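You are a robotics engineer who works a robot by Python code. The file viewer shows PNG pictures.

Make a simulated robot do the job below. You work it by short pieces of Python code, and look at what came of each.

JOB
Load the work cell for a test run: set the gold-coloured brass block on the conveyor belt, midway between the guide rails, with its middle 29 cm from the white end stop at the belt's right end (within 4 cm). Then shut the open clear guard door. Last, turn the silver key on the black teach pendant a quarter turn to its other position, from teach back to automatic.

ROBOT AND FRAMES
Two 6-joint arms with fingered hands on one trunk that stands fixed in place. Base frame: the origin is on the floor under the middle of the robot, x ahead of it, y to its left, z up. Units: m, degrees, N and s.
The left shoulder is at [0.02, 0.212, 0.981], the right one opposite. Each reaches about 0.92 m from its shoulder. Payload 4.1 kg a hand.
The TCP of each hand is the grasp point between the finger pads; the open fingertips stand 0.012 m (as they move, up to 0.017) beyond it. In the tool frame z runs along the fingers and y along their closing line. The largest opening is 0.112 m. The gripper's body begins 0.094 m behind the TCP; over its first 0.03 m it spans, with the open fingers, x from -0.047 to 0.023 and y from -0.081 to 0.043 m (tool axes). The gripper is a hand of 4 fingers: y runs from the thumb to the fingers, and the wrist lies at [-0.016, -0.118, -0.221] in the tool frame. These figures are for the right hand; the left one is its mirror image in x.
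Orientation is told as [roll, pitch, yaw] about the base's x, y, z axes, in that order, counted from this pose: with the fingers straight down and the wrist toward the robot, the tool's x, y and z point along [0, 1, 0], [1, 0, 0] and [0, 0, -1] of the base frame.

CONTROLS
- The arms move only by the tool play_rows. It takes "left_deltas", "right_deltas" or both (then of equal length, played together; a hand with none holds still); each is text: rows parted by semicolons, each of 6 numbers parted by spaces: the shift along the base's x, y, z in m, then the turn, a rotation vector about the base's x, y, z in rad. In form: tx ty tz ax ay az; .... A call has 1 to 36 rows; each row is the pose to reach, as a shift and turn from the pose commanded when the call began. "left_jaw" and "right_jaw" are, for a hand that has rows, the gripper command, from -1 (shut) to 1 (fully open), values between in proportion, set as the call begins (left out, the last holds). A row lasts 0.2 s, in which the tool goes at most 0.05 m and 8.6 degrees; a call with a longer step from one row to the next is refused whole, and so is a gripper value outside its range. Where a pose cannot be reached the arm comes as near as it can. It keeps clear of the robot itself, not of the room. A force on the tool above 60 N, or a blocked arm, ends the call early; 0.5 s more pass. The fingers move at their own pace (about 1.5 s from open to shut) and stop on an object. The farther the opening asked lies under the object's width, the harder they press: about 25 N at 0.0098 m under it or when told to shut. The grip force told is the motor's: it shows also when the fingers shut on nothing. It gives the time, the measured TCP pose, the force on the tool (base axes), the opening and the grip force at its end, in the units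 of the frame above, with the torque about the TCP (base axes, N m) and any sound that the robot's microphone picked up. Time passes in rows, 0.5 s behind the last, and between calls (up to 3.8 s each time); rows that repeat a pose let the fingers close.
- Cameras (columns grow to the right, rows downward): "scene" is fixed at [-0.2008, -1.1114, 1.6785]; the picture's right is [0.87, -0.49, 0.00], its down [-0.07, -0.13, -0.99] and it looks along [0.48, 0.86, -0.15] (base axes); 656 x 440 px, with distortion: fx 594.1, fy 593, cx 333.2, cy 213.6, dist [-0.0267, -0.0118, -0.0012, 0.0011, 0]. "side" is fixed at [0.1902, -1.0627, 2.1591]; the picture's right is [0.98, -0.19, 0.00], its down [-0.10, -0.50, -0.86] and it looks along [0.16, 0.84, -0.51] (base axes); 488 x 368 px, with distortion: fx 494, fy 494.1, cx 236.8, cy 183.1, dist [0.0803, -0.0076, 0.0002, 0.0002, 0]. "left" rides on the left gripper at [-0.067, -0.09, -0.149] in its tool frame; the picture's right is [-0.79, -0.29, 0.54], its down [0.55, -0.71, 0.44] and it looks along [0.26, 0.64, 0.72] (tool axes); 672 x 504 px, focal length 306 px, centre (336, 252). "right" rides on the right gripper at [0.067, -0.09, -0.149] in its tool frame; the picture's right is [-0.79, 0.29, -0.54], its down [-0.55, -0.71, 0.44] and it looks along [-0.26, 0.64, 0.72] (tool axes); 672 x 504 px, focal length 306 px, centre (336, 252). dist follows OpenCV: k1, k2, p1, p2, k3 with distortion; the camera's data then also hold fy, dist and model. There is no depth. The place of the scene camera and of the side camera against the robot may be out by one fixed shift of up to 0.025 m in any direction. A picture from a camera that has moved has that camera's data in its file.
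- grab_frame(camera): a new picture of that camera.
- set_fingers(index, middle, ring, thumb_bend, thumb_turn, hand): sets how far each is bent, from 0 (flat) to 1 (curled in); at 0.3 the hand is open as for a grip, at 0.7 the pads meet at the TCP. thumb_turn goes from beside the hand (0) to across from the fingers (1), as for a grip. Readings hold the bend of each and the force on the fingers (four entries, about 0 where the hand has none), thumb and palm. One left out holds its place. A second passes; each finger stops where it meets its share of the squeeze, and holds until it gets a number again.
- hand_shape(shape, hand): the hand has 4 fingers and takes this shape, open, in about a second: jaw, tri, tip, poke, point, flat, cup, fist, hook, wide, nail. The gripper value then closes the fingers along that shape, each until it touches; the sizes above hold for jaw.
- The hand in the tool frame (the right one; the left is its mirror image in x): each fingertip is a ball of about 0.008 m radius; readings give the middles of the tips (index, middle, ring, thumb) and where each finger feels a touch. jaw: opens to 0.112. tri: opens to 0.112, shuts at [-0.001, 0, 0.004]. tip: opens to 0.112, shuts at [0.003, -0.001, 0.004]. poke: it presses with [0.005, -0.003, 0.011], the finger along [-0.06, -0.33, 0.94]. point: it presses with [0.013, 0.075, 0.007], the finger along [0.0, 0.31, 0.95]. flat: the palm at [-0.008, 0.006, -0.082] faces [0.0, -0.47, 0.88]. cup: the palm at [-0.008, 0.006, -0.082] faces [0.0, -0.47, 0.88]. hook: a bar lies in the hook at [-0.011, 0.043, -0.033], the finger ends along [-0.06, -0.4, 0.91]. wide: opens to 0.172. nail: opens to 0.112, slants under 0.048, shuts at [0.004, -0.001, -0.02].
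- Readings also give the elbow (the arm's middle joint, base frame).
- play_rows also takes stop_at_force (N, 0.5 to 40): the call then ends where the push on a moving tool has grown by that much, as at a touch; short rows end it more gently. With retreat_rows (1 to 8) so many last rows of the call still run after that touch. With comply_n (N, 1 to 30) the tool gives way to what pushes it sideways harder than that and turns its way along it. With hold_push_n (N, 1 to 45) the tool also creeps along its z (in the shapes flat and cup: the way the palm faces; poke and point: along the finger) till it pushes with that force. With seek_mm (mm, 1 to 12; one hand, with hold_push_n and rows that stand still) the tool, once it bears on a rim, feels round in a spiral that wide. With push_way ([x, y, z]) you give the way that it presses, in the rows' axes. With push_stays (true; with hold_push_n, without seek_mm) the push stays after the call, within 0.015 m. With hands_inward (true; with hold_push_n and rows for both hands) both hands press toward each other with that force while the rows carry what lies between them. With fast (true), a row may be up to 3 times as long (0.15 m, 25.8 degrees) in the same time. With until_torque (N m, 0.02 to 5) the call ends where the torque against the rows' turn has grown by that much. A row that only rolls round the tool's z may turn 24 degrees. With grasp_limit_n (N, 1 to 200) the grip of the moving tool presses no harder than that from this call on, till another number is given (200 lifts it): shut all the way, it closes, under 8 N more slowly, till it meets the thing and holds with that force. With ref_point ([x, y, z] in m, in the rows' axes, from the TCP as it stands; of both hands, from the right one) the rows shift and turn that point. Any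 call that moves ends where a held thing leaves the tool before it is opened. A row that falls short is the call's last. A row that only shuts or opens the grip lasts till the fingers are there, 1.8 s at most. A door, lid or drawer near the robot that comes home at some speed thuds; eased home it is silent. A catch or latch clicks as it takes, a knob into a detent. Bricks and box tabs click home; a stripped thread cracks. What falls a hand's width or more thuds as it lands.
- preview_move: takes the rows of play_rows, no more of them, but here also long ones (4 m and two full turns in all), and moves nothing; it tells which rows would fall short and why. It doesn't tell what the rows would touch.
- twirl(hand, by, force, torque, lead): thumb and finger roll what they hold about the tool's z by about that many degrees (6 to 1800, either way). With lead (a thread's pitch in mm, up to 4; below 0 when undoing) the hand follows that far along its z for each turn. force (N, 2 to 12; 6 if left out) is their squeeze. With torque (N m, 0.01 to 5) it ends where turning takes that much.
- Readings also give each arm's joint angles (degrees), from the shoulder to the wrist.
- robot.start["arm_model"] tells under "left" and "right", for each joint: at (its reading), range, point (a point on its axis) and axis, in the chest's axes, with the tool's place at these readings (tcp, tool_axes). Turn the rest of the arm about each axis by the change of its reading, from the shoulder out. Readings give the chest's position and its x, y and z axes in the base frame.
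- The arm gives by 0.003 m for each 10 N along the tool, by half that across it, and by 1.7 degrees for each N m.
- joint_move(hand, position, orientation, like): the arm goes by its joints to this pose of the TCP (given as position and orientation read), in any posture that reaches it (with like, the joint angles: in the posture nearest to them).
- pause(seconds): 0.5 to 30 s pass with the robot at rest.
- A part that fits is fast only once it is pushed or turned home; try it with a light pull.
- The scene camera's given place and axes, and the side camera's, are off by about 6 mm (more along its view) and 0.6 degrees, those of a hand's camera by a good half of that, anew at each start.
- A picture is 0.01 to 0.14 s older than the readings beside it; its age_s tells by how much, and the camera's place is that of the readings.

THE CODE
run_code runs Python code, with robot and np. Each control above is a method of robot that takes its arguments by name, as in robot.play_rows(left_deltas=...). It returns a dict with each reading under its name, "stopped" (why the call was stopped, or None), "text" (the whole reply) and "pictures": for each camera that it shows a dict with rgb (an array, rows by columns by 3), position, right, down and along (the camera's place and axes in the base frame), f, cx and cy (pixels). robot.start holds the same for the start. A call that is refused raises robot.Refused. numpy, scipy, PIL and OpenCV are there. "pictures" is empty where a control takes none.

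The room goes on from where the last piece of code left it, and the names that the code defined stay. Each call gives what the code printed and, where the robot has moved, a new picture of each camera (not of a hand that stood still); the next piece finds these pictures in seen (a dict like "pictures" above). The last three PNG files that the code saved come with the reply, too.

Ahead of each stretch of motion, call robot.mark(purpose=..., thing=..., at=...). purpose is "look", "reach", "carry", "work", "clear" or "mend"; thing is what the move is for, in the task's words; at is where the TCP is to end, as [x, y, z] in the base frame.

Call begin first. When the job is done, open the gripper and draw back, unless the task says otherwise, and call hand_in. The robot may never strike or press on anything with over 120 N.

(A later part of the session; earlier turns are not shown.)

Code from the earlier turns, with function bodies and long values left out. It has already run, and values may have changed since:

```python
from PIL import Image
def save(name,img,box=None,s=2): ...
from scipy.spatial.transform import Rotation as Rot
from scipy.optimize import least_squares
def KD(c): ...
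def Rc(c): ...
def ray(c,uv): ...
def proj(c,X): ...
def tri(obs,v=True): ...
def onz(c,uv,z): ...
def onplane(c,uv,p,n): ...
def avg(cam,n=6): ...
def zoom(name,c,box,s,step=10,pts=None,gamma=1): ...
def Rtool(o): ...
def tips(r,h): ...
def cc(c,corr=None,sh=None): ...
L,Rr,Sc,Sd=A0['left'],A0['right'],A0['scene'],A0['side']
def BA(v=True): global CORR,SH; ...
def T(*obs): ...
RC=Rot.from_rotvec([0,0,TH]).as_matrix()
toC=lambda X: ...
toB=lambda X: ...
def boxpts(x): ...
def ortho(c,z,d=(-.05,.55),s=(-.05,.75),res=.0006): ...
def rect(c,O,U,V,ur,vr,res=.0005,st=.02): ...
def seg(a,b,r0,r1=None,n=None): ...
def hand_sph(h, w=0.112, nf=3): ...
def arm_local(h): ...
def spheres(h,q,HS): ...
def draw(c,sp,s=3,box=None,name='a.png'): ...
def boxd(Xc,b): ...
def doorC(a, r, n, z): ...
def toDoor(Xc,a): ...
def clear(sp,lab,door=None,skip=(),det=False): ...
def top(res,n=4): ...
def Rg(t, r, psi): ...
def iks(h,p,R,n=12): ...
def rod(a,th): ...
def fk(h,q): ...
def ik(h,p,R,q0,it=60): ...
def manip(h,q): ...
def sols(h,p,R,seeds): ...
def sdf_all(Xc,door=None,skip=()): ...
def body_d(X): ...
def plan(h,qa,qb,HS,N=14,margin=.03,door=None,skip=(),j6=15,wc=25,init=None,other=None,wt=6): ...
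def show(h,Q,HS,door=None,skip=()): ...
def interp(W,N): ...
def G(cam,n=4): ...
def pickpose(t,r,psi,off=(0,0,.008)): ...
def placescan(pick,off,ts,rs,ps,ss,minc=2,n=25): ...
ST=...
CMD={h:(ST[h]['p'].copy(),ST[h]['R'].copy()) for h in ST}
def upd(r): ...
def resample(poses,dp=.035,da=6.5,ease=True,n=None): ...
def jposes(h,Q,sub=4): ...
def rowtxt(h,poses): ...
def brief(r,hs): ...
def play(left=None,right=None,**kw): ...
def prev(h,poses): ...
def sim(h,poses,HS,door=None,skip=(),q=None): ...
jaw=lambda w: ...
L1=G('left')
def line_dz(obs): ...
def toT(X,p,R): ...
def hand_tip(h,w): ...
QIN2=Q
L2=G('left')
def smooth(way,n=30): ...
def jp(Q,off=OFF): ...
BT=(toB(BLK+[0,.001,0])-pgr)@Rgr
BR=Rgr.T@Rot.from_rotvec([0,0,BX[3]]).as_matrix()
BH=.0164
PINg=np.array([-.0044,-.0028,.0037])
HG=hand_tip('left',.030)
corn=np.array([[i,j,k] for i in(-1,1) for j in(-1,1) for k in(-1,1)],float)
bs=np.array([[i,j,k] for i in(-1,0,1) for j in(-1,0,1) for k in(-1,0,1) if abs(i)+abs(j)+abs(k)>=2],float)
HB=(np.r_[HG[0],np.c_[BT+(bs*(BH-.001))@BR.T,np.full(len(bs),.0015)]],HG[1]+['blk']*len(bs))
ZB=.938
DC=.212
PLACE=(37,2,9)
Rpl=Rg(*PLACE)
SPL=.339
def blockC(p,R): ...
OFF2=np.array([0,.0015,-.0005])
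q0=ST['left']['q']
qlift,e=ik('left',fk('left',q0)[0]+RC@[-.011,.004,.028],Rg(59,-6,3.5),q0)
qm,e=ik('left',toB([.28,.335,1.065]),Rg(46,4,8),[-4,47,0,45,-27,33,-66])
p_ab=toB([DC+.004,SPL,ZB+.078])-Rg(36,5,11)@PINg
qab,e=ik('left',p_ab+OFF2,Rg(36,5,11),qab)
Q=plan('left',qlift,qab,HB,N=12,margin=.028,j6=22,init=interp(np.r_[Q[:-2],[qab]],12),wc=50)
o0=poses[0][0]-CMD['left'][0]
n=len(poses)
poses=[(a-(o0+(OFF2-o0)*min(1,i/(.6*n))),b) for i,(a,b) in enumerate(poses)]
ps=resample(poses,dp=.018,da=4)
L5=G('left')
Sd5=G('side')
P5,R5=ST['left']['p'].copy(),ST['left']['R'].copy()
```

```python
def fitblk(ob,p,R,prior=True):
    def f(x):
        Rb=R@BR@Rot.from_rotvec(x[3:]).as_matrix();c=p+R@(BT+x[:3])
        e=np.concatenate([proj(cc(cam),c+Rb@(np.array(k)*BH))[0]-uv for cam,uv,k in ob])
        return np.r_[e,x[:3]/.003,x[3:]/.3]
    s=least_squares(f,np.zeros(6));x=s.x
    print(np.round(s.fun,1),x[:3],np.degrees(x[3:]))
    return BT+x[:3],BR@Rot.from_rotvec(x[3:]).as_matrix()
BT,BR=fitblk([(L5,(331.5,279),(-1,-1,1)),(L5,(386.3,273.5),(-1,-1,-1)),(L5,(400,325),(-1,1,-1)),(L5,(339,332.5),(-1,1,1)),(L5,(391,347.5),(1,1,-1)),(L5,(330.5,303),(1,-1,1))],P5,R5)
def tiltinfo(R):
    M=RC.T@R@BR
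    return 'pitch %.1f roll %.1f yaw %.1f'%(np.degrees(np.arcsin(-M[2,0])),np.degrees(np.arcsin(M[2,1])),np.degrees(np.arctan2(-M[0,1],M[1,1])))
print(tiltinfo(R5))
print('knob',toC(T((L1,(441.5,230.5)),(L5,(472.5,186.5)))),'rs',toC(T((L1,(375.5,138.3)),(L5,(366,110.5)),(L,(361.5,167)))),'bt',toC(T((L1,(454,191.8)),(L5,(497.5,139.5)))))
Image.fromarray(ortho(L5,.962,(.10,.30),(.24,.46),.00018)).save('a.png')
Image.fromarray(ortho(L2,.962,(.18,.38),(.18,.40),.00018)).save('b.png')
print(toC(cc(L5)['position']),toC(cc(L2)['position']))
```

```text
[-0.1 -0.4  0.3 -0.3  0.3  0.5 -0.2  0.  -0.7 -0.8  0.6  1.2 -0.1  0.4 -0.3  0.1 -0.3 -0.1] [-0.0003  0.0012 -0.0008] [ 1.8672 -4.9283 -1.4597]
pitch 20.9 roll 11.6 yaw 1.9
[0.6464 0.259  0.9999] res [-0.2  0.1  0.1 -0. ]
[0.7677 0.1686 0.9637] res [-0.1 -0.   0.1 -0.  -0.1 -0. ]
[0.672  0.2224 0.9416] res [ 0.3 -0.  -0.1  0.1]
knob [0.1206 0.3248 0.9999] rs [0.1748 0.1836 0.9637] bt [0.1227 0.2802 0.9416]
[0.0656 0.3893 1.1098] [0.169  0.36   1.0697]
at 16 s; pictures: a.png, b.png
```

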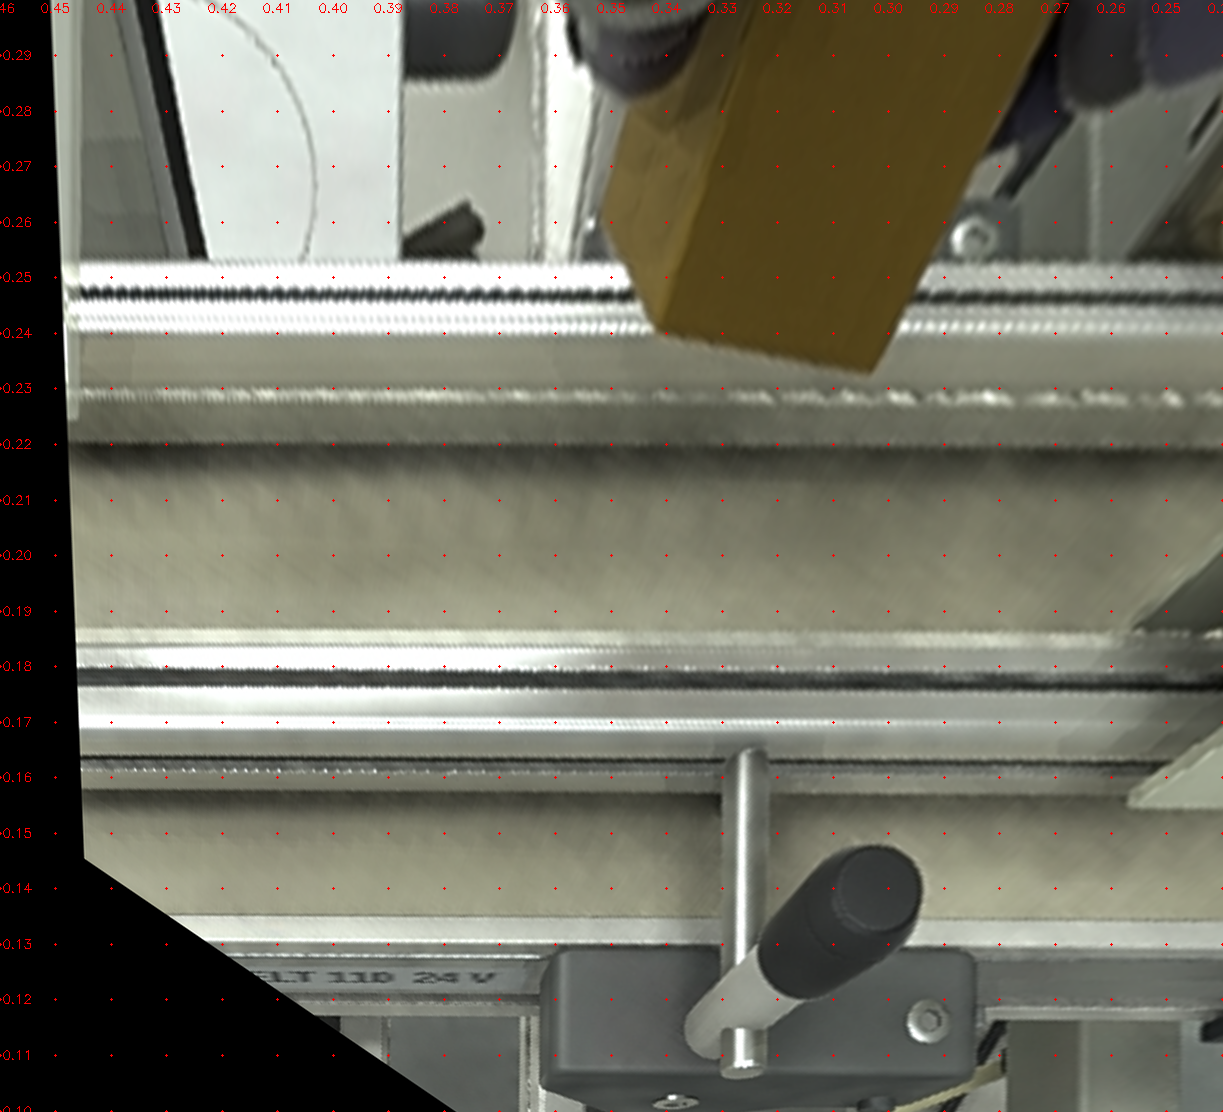

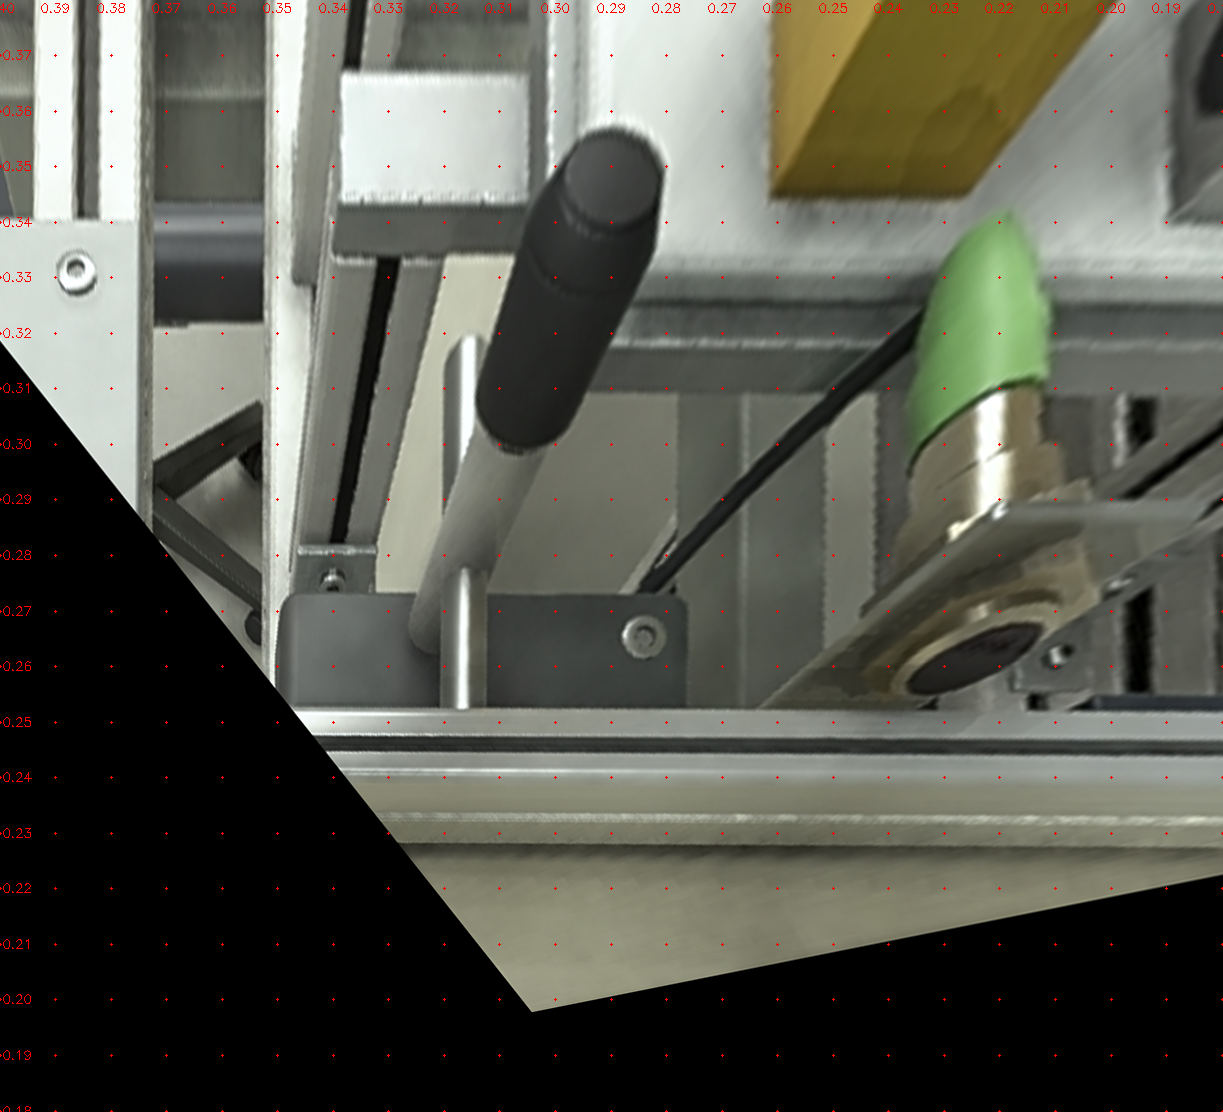

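```python
PINg=np.array([-.0035,-.003,.0042])
Rpl=Rg(37,1.5,9);print(tiltinfo(Rpl))
pA=toB([.2165,.3405,.975])-Rpl@PINg
print(blockC(pA,Rpl))
HB=(np.r_[HG[0],np.c_[BT+(bs*(BH-.001))@BR.T,np.full(len(bs),.0015)]],HG[1]+['blk']*len(bs))
CMD['left']=(CMD['left'][0],CMD['left'][1])
way=[CMD['left'],(pA+RC@[-.001,0,.022],Rg(36.5,3,10)),(pA,Rpl)]
ps=resample(smooth(way),dp=.009,da=3)
Qs=sim('left',ps,HB);prev('left',ps)
```

```text
pitch 19.4 roll 8.4 yaw 0.4
[[0.192  0.3249 0.9569]
 [0.2031 0.3204 0.9874]
 [0.1918 0.3573 0.9617]
 [0.2028 0.3528 0.9923]
 [0.2229 0.3267 0.946 ]
 [0.2339 0.3222 0.9766]
 [0.2227 0.3591 0.9508]
 [0.2337 0.3547 0.9814]]
[ -4  38  68 -25  31 -48] [0.218 0.336 1.019] [ 0.036 -1.   ] [('post1', 14, 'palm'), ('Ldoor', 21, 'fore'), ('railB', 25, 'blk')] body 276
[ -4  37  70 -25  29 -48] [0.217 0.337 1.013] [ 0.034 -1.   ] [('post1', 16, 'palm'), ('Ldoor', 19, 'fore'), ('railB', 21, 'blk')] body 276
[ -3  37  72 -25  26 -48] [0.216 0.337 1.005] [ 0.031 -1.   ] [('railB', 17, 'blk'), ('Ldoor', 17, 'fore'), ('post1', 18, 'palm')] body 277
[ -3  37  74 -25  23 -49] [0.216 0.338 0.997] [ 0.029 -1.   ] [('railF', 11, 'blk'), ('railB', 14, 'blk'), ('Ldoor', 15, 'fore')] body 278
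[ -2  37  76 -24  21 -49] [0.217 0.338 0.989] [ 0.026 -1.   ] [('railF', 5, 'blk'), ('railB', 11, 'blk'), ('Ldoor', 12, 'fore')] body 280
[ -2  37  76 -24  20 -50] [0.217 0.337 0.983] [ 0.024 -1.   ] [('railF', 4, 'blk'), ('railB', 8, 'blk'), ('conv', 10, 'blk')] body 281
[ -2  37  77 -24  19 -50] [0.217 0.337 0.98 ] [ 0.024 -1.   ] [('railF', 5, 'blk'), ('conv', 7, 'blk'), ('railB', 8, 'blk')] body 282
every row is in reach
left fingertips at the last pose, as now bent (base frame): [[0.731, 0.305, 0.971], [0.691, 0.319, 1.031], [0.695, 0.328, 1.048], [0.707, 0.342, 0.979]]
at 16 s; pictures: scene, side
```

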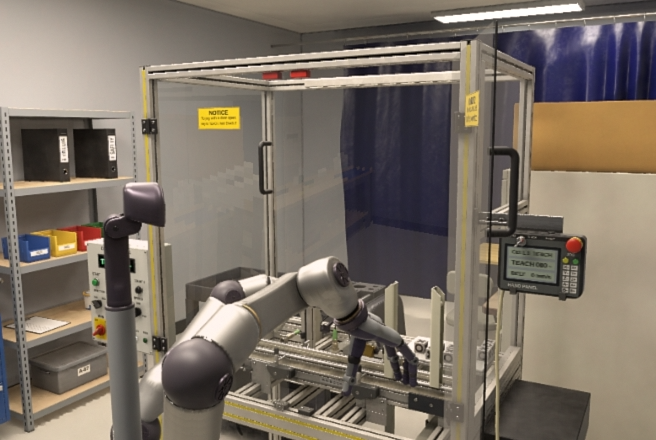

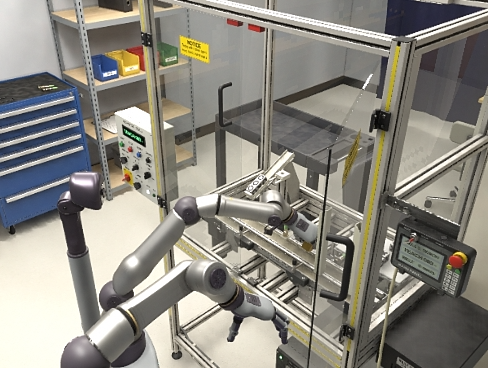

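```python
r=play(left=ps,grasp_limit_n=7,stop_at_force=4)
L6=G('left');P6,R6=ST['left']['p'].copy(),ST['left']['R'].copy()
zoom('a.png',cc(L6),(280,220,480,420),6,step=10,pts=toB(blockC(P6,R6)))
```

```text
t 18.1 stopped None
left cell [0.219  0.3378 0.9788] err mm [ 1.3  1.2 -1.6] deg 0.45 q [ -1.4  37.3  76.  -22.7  19.8 -51.3]
  F [0.5, 0.6, -3.8] M [-0.03, -0.02, -0.02] open 0.0281 grip 7.1 ff [6.9, 0.0, 0.0, 0.0, 6.3, 0.1] tips [[-0.0082, 0.0204, 0.0058], [0.0104, -0.0204, -0.0545], [0.0278, -0.0237, -0.0625], [0.0003, -0.025, 0.0031]]
  fk err [-1.3  3.1  0.5] 0.18
> left_touch: [[-0.0068, 0.0143, 0.0053], -, -, [-0.0011, -0.0189, 0.0029]]
> left joints allow a turn about the tool's z of: [30.0, 0.0]
at 18 s; pictures: scene, left, side, a.png
```

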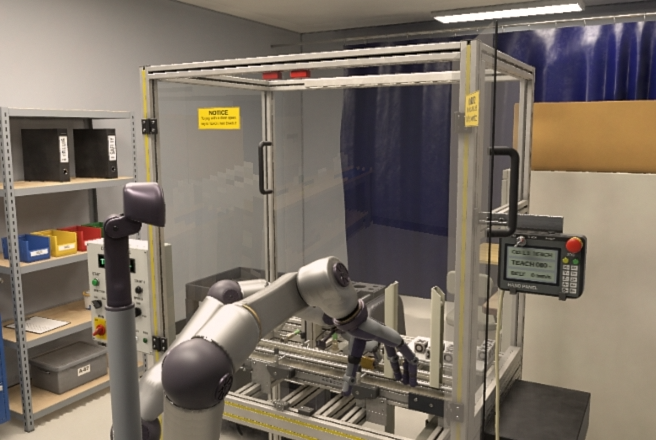

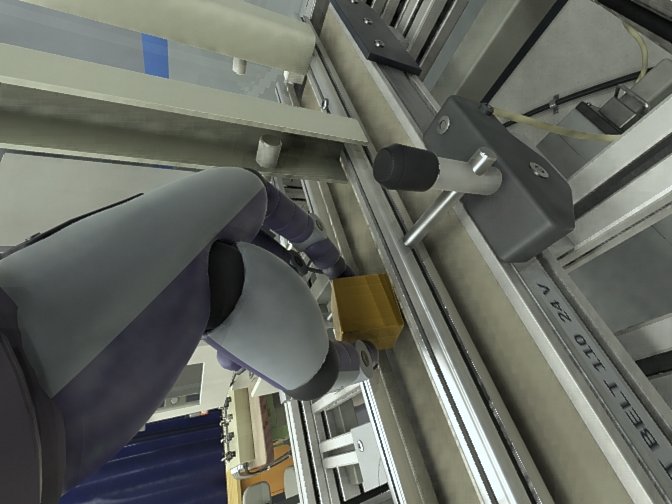

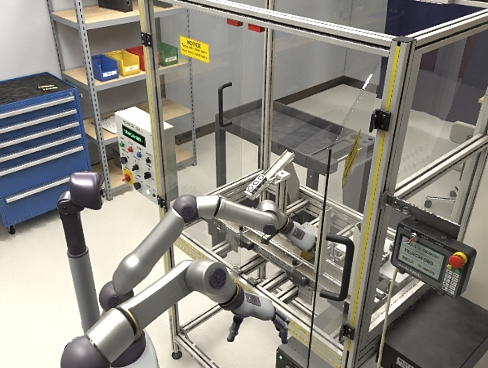

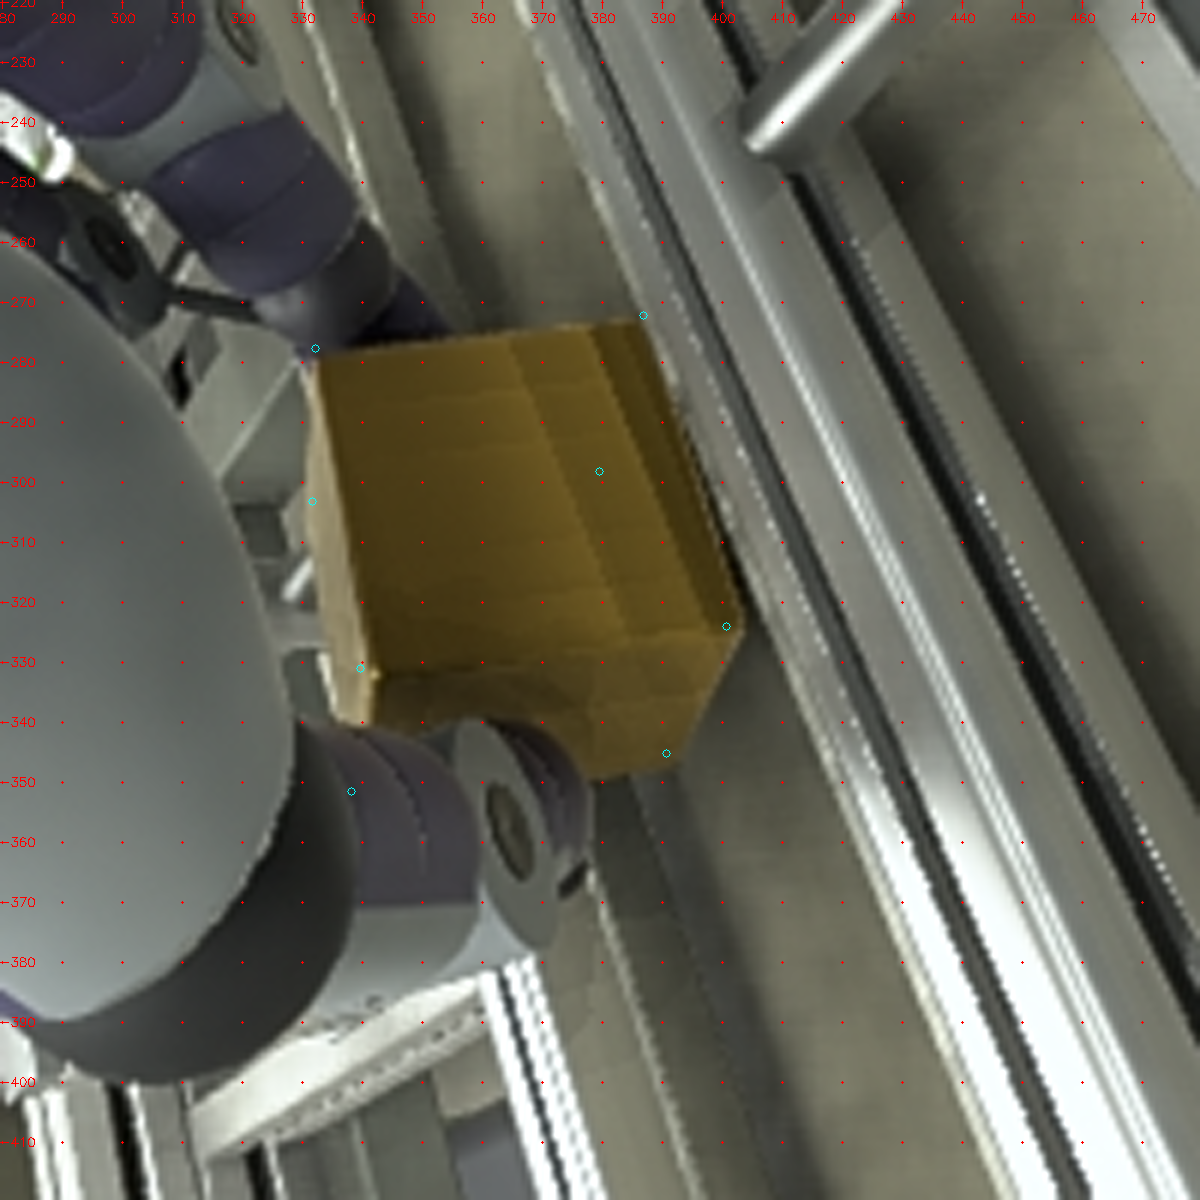

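```python
BT,BR=fitblk([(L6,(332.5,279),(-1,-1,1)),(L6,(387,272.8),(-1,-1,-1)),(L6,(404,324),(-1,1,-1)),(L6,(341.5,332),(-1,1,1)),(L6,(392.5,347.5),(1,1,-1)),(L6,(330.5,303),(1,-1,1))],P6,R6)
print(tiltinfo(R6));print(blockC(P6,R6));print('centre',toC(P6+R6@BT),'pinch',toC(P6+R6@PINg))
```

```text
[ 0.1 -0.7  0.7 -0.4 -0.7  0.4  0.3  0.3 -0.8 -1.1  0.5  1.6 -0.3 -0.6 -0.6 -0.1 -0.1  0. ] [-0.0009 -0.0019 -0.0018] [-1.317  -1.3152  0.4942]
pitch 18.2 roll 7.7 yaw 1.3
[[0.192  0.3264 0.956 ]
 [0.2025 0.3225 0.9869]
 [0.1913 0.3589 0.9605]
 [0.2018 0.355  0.9913]
 [0.2231 0.3285 0.9458]
 [0.2336 0.3246 0.9766]
 [0.2224 0.361  0.9502]
 [0.2328 0.3571 0.981 ]]
centre [0.2124 0.3418 0.9685] pinch [0.2182 0.3409 0.9734]
at 18 s; pictures: none, as the robot has not moved
```

```python
p0,R0c=CMD['left']
ps=[(p0+RC@[.0003*i/7,0,-.002*i],R0c) for i in range(1,8)]
r=play(left=ps,stop_at_force=2)
L7=G('left');P7,R7=ST['left']['p'].copy(),ST['left']['R'].copy()
print(blockC(P7,R7))
zoom('a.png',cc(L7),(280,220,480,420),6,step=10,pts=toB(blockC(P7,R7)))
```

```text
t 19.5 stopped stopped in row 4 (left hand): the force on the tool changed by as much as was asked; the commanded pose now lies on the row's line, as far along as the tool got
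left cell [0.2178 0.3386 0.9749] err mm [-0.4  1.1  8.5] deg 0.14 q [ -1.2  37.3  77.1 -23.4  18.4 -50.6]
  F [-0.5, 1.2, -3.4] M [-0.02, -0.04, 0.0] open 0.0286 grip 6.6 ff [6.7, 0.0, 0.0, 0.0, 6.7, 0.0] tips [[-0.0075, 0.019, 0.004], [0.0104, -0.0204, -0.0545], [0.0278, -0.0237, -0.0625], [0.0006, -0.0259, 0.0023]]
  fk err [0.1 2.5 0.2] 0.19
> left_touch: [[-0.0076, 0.0137, 0.0037], -, -, [-0.0015, -0.0198, 0.0033]]
> left joints allow a turn about the tool's z of: [40.0, 0.0]
> stopped in row 4 (left hand): the force on the tool changed by as much as was asked; the commanded pose now lies on the row's line, as far along as the tool got
[[0.191  0.3272 0.952 ]
 [0.2013 0.3234 0.983 ]
 [0.1903 0.3597 0.9563]
 [0.2006 0.3559 0.9872]
 [0.2222 0.3291 0.942 ]
 [0.2324 0.3254 0.9729]
 [0.2215 0.3617 0.9462]
 [0.2317 0.3579 0.9771]]
at 20 s; pictures: scene, left, side, a.png
```

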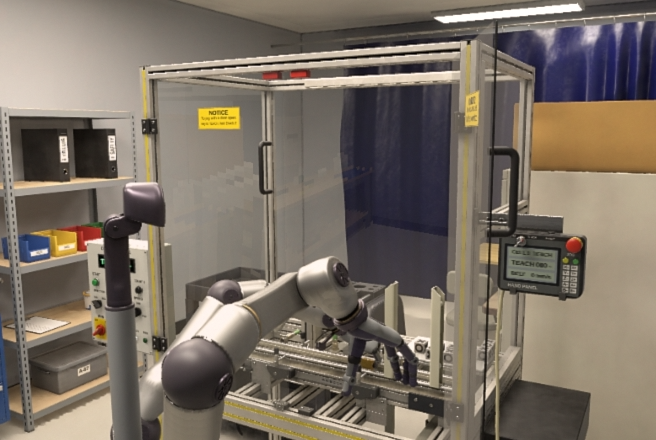

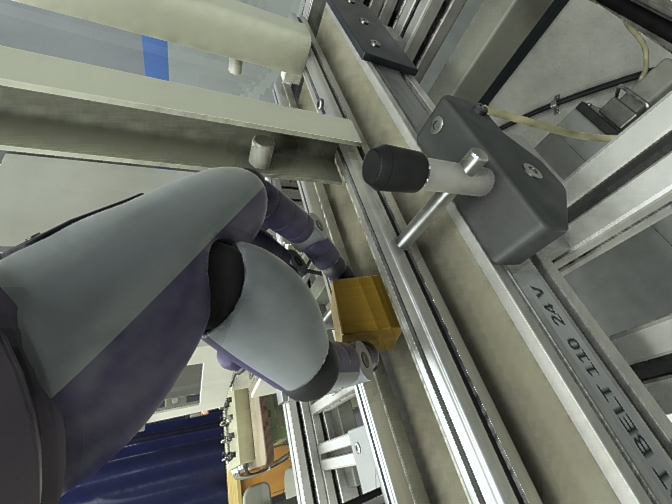

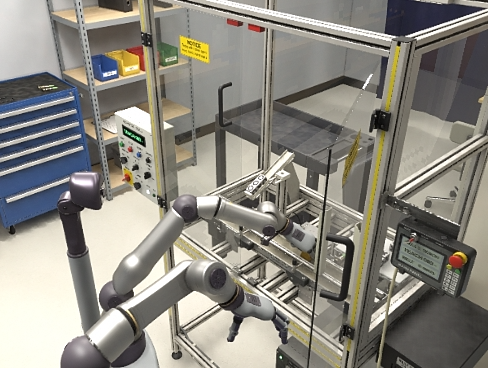

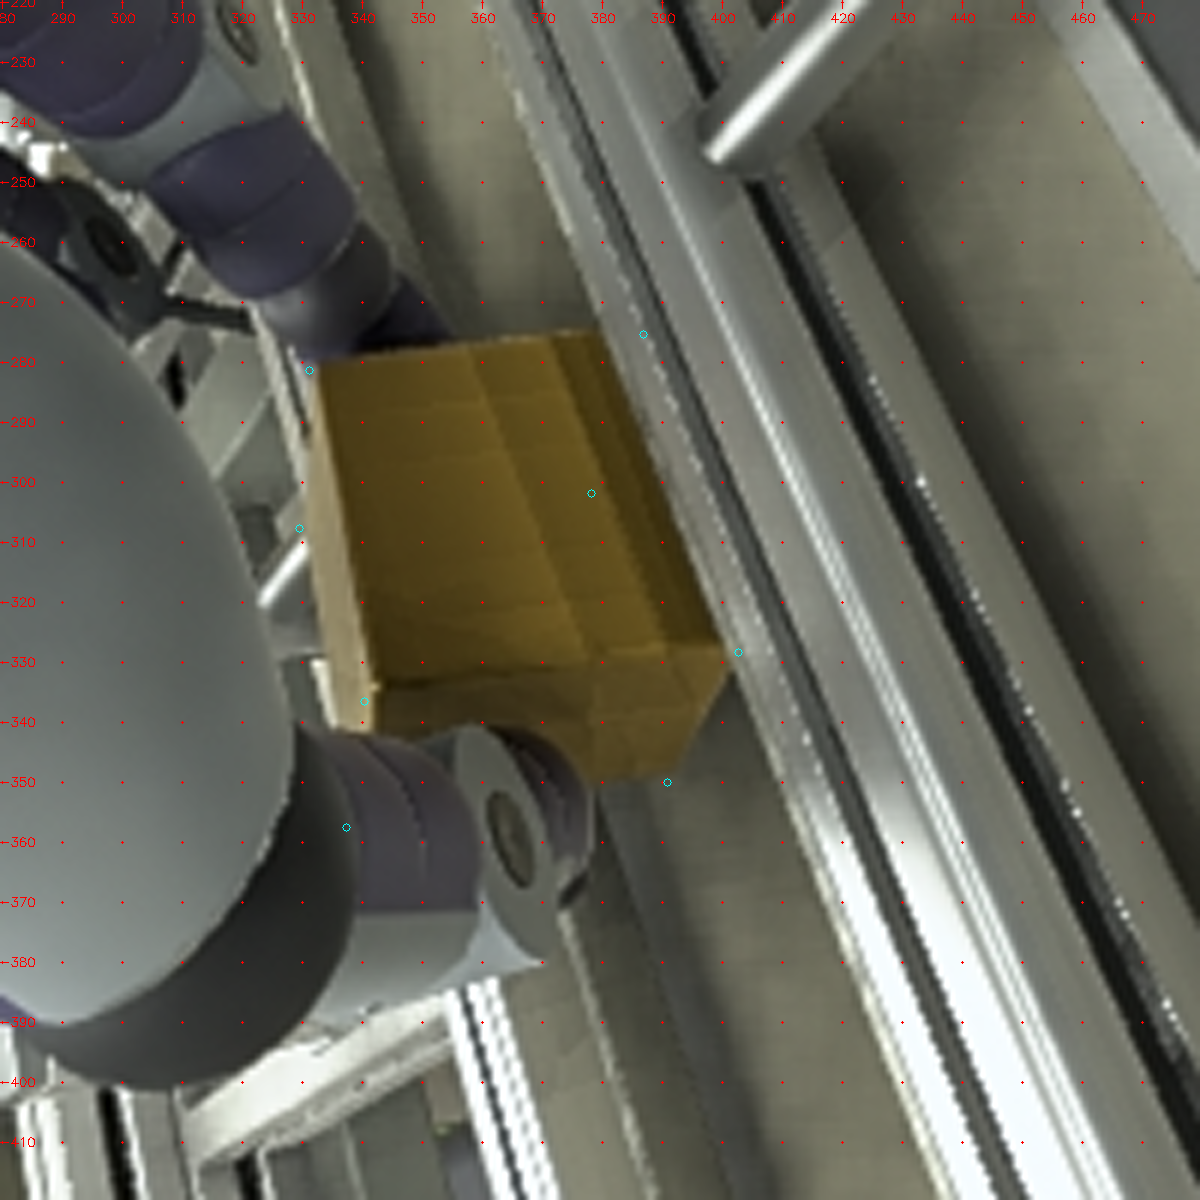

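```python
p0,R0c=CMD['left']
arc=[(.002,0),(.0035,-.0008),(.003,-.0022),(.001,-.0034),(-.0012,-.0045),(-.0034,-.0056),(-.004,-.006)]
ps=[(p0+RC@[a,0,b],R0c) for a,b in arc]
r=play(left=ps+[ps[-1]],stop_at_force=7)
L8=G('left');P8,R8=ST['left']['p'].copy(),ST['left']['R'].copy()
print(blockC(P8,R8))
zoom('a.png',cc(L8),(280,220,480,420),6,step=10,pts=toB(blockC(P8,R8)))
```

```text
t 21.3 stopped None
left cell [0.2143 0.3374 0.9714] err mm [ 1.  -0.8  2.5] deg 0.0 q [ -1.2  36.9  79.4 -26.   16.6 -47.9]
  F [-0.5, 1.3, -0.1] M [0.0, -0.01, -0.02] open 0.0286 grip 6.5 ff [5.4, 0.0, 0.0, 0.0, 6.6, 0.0] tips [[-0.0076, 0.0192, 0.0056], [0.0104, -0.0204, -0.0545], [0.0278, -0.0237, -0.0625], [0.0011, -0.0258, 0.0031]]
  fk err [-0.2  2.6 -0.5] 0.18
> left_touch: [[-0.0069, 0.0136, 0.0047], -, -, [0.0003, -0.02, 0.0029]]
> left joints allow a turn about the tool's z of: [40.0, 0.0]
[[0.1874 0.326  0.9485]
 [0.1977 0.3222 0.9795]
 [0.1868 0.3585 0.9528]
 [0.197  0.3548 0.9837]
 [0.2186 0.328  0.9385]
 [0.2288 0.3242 0.9694]
 [0.2179 0.3605 0.9427]
 [0.2282 0.3567 0.9736]]
at 21 s; pictures: scene, left, side, a.png
```

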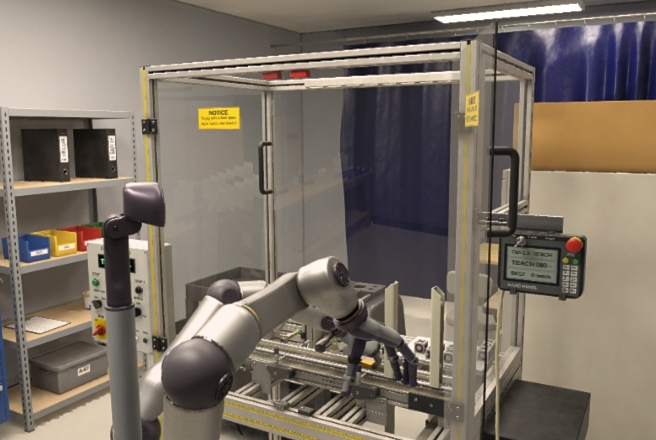

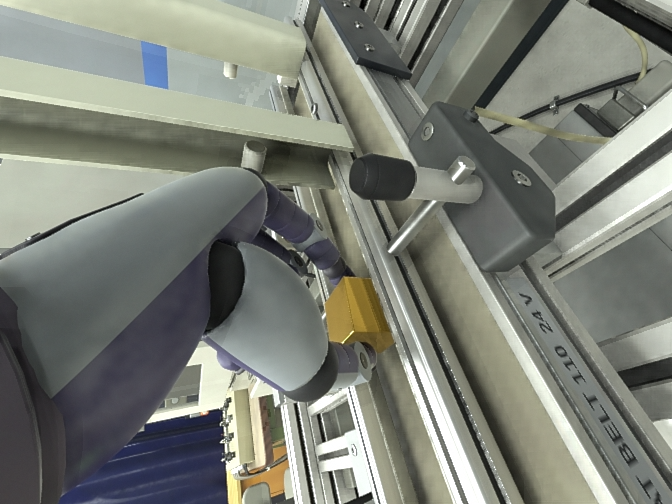

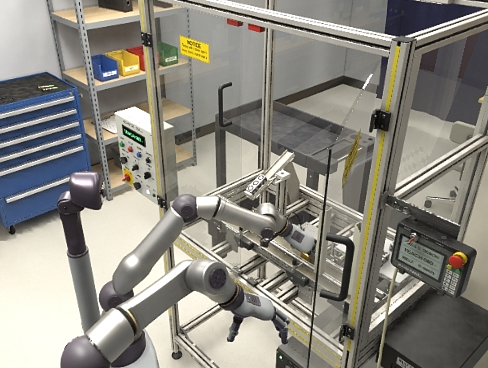

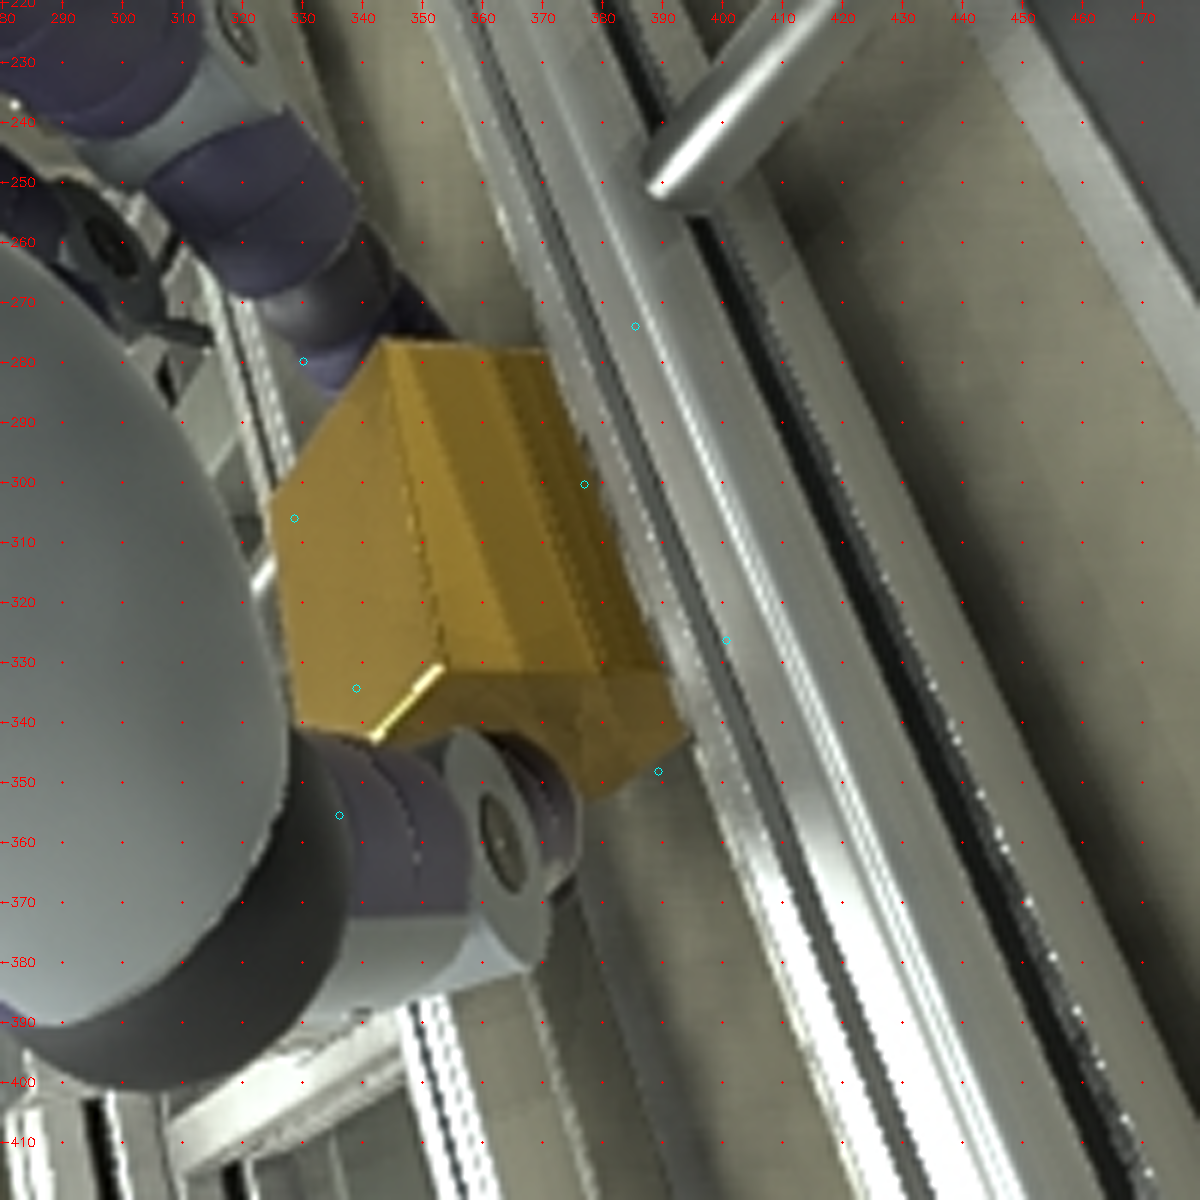

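```python
BT,BR=fitblk([(L8,(343.5,276.3),(-1,-1,1)),(L8,(353.5,331),(-1,1,1)),(L8,(324.5,302.5),(1,-1,1)),(L8,(381.5,352.5),(1,1,-1))],P8,R8)
print(tiltinfo(R8));print(blockC(P8,R8));print('centre',toC(P8+R8@BT),'pinch',toC(P8+R8@PINg))
zoom('a.png',cc(L8),(280,220,480,420),5,step=10,pts=toB(blockC(P8,R8)))
```

```text
[-0.2 -0.5  0.   0.3  0.4  0.4 -0.3 -0.1 -0.3 -0.3  0.3  0.  -1.  -0. ] [-0.001  -0.0009  0.001 ] [  0.2075 -17.699   -0.806 ]
pitch 0.5 roll 7.4 yaw 0.4
[[0.1911 0.328  0.9415]
 [0.1914 0.3237 0.974 ]
 [0.1908 0.3605 0.9457]
 [0.1911 0.3563 0.9782]
 [0.2239 0.3282 0.9412]
 [0.2242 0.324  0.9737]
 [0.2236 0.3608 0.9454]
 [0.2239 0.3565 0.978 ]]
centre [0.2075 0.3422 0.9597] pinch [0.2135 0.3405 0.966 ]
at 21 s; pictures: a.png
```

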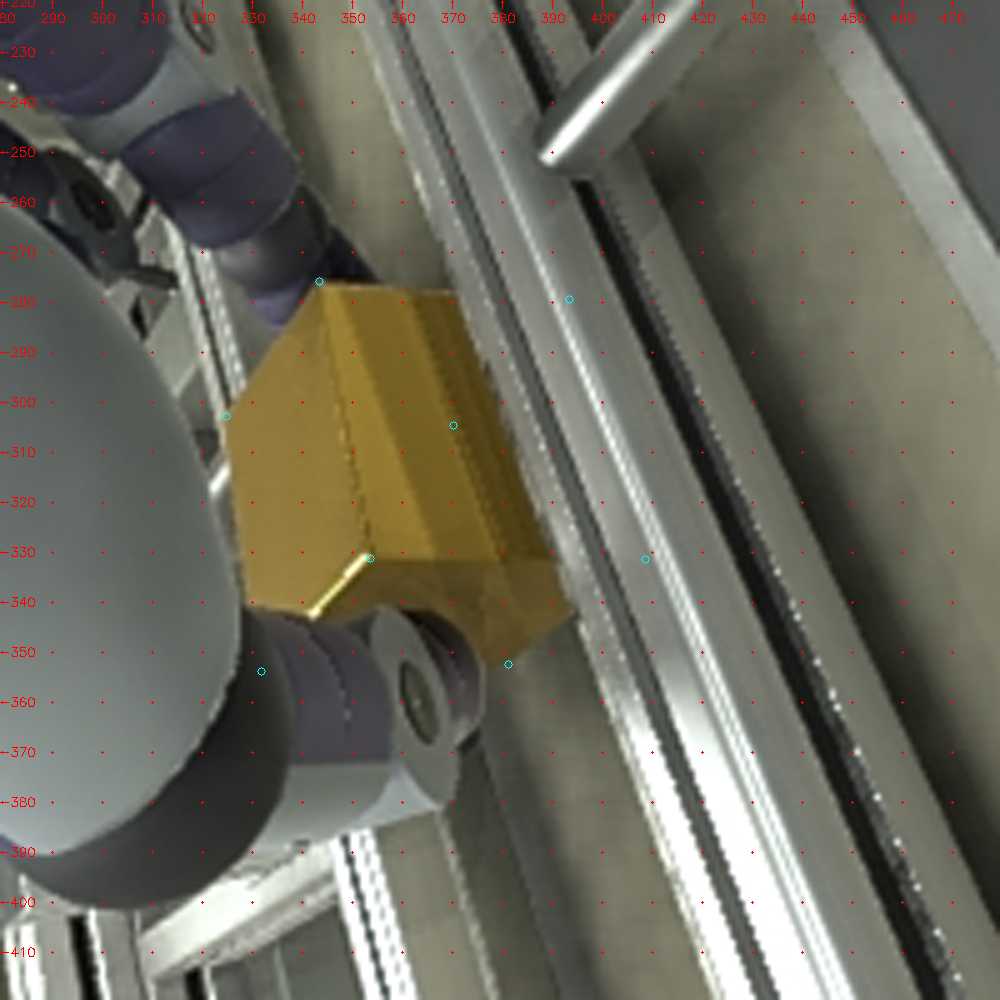

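```python
p0,R0c=CMD['left']
ps=[(p0+RC@[a,0,b],R0c) for a,b in [(.001,.0012),(.003,.0012),(.0045,.0005),(.0045,-.001)]]
r=play(left=ps,stop_at_force=7)
robot.mark(purpose='clear',thing='gold-coloured brass block',at=[float(x) for x in np.round(CMD['left'][0],3)])
r=play(left=[CMD['left']]*3,left_jaw=jaw(.046))
L9=G('left');P9,R9=ST['left']['p'].copy(),ST['left']['R'].copy()
zoom('a.png',cc(L9),(280,220,480,420),6,step=10,pts=toB(np.array([.212,.3445,.9575])+corn*BH))
```

```text
t 22.6 stopped None
left cell [0.2172 0.3384 0.9708] err mm [-0.8 -0.8  2.9] deg 0.17 q [ -1.   37.4  78.3 -24.4  17.1 -49.6]
  F [-2.5, 0.3, 2.6] M [-0.01, 0.02, 0.05] open 0.0286 grip 6.3 ff [6.0, 0.0, 0.1, 0.1, 8.1, 0.0] tips [[-0.0076, 0.0192, 0.0056], [0.0104, -0.0204, -0.0545], [0.0278, -0.0237, -0.0625], [0.0011, -0.0258, 0.0031]]
  fk err [-0.1  2.  -1.6] 0.03
> left_touch: [[-0.0076, 0.013, 0.0059], -, -, [-0.0003, -0.0199, 0.0029]]
> left joints allow a turn about the tool's z of: [40.0, 0.0]
t 25.1 stopped None
left cell [0.2168 0.3391 0.9704] err mm [-1.6 -0.4  2.5] deg 0.14 q [ -1.1  37.3  78.2 -24.5  17.3 -49.6]
  F [0.3, -0.3, 0.2] M [-0.02, 0.03, 0.04] open 0.0458 grip 0.2 ff [0.0, 0.2, 0.0, 0.1, 0.0, 0.0] tips [[-0.0094, 0.0306, 0.0048], [0.0106, -0.0158, -0.0354], [0.0272, -0.0219, -0.0458], [-0.0003, -0.0325, 0.0025]]
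  fk err [0.7 1.4 0.6] 0.15
> left joints allow a turn about the tool's z of: [40.0, 0.0]
at 25 s; pictures: scene, left, side, a.png
```

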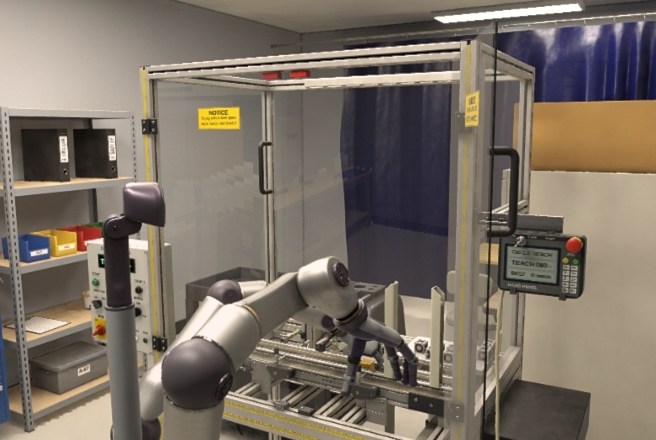

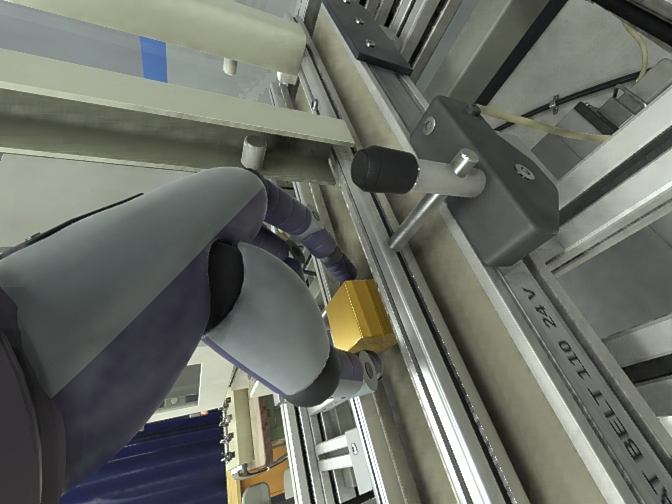

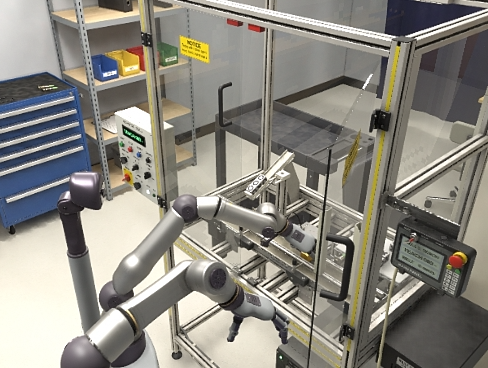

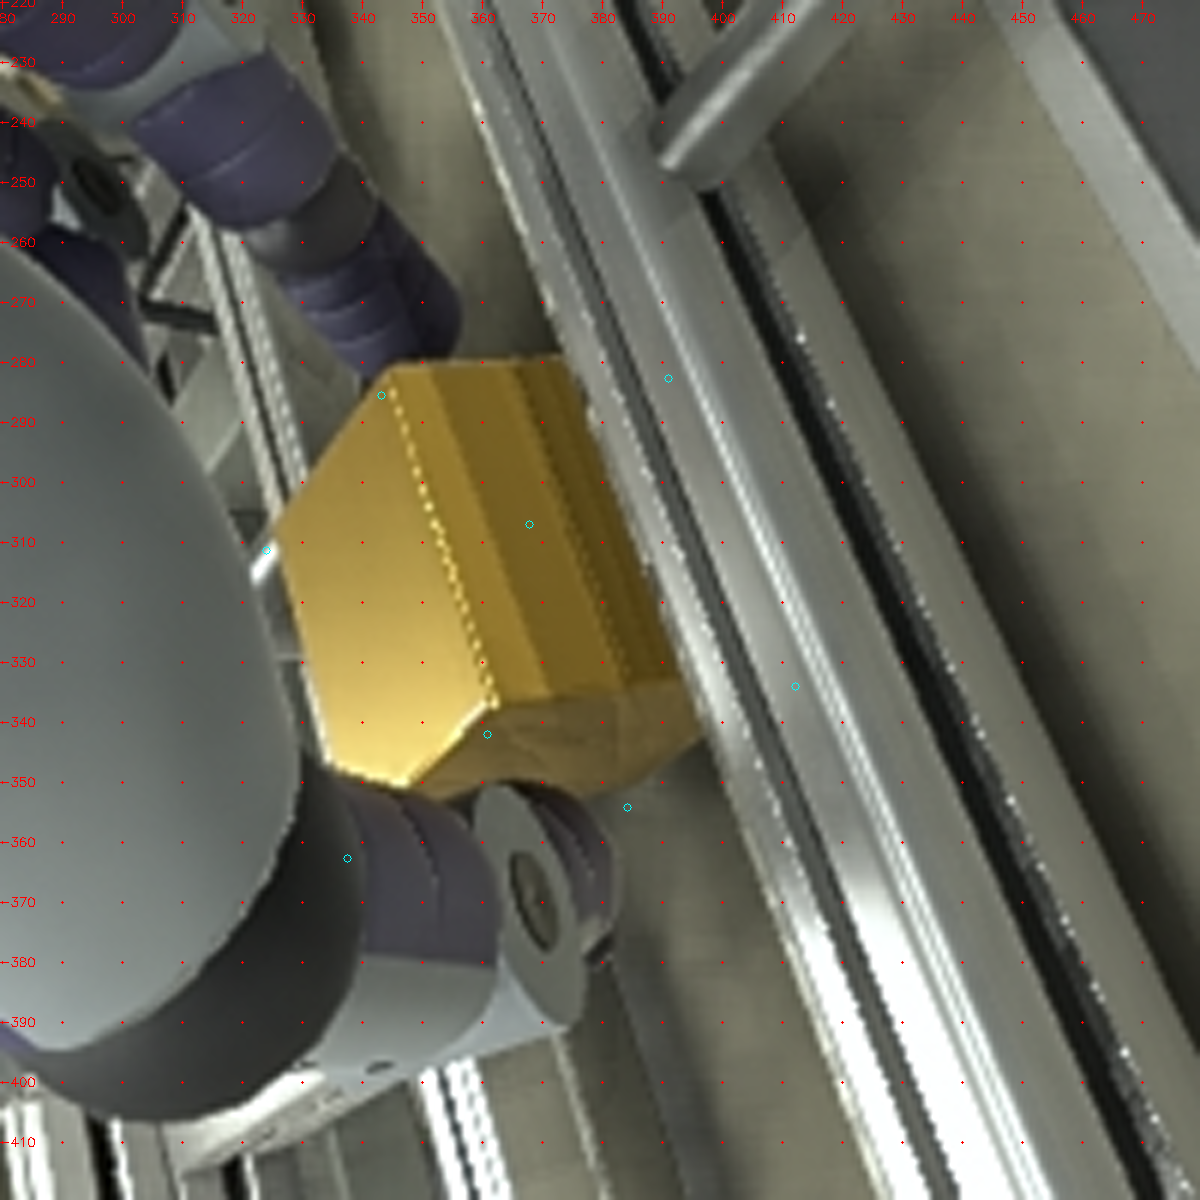

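```python
def fitflat(ob,x0):
    def f(x):
        Rb=RC@Rot.from_rotvec([0,0,x[3]]).as_matrix();c=toB(x[:3])
        return np.r_[np.concatenate([proj(cc(cam),c+Rb@(np.array(k)*BH))[0]-uv for cam,uv,k in ob]),(x[2]-.9575)/.001]
    s=least_squares(f,x0);print(s.x,np.round(s.fun,1));return s.x
fitflat([(L9,(344,280.5),(-1,-1,1)),(L9,(362.3,337),(-1,1,1)),(L9,(325,306.5),(1,-1,1))],[.212,.342,.9575,0])
print('bar',toC(T((Sc,(514,190)),(Sd,(348.3,265)))))
zoom('a.png',Sd,(325,95,405,150),14,step=5,pts=[toB([0,.014,z]) for z in(1.65,1.7)])
zoom('b.png',cc(L),(480,40,540,110),14,step=5,pts=[toB([0,.014,z]) for z in(.96,1.01)])
zoom('c.png',cc(Rr),(235,115,295,185),14,step=5,pts=[toB([0,.014,z]) for z in(.96,1.01)])
```

```text
[ 0.2092  0.3429  0.9575 -0.0068] [ 0.3 -0.1 -0.2  0.  -0.1  0.1 -0. ]
[ 0.5072 -0.4332  1.5724] res [-0.8 -0.4  0.7  0.7]
bar [-0.3669 -0.1859  1.5724]
at 25 s; pictures: a.png, b.png, c.png
```

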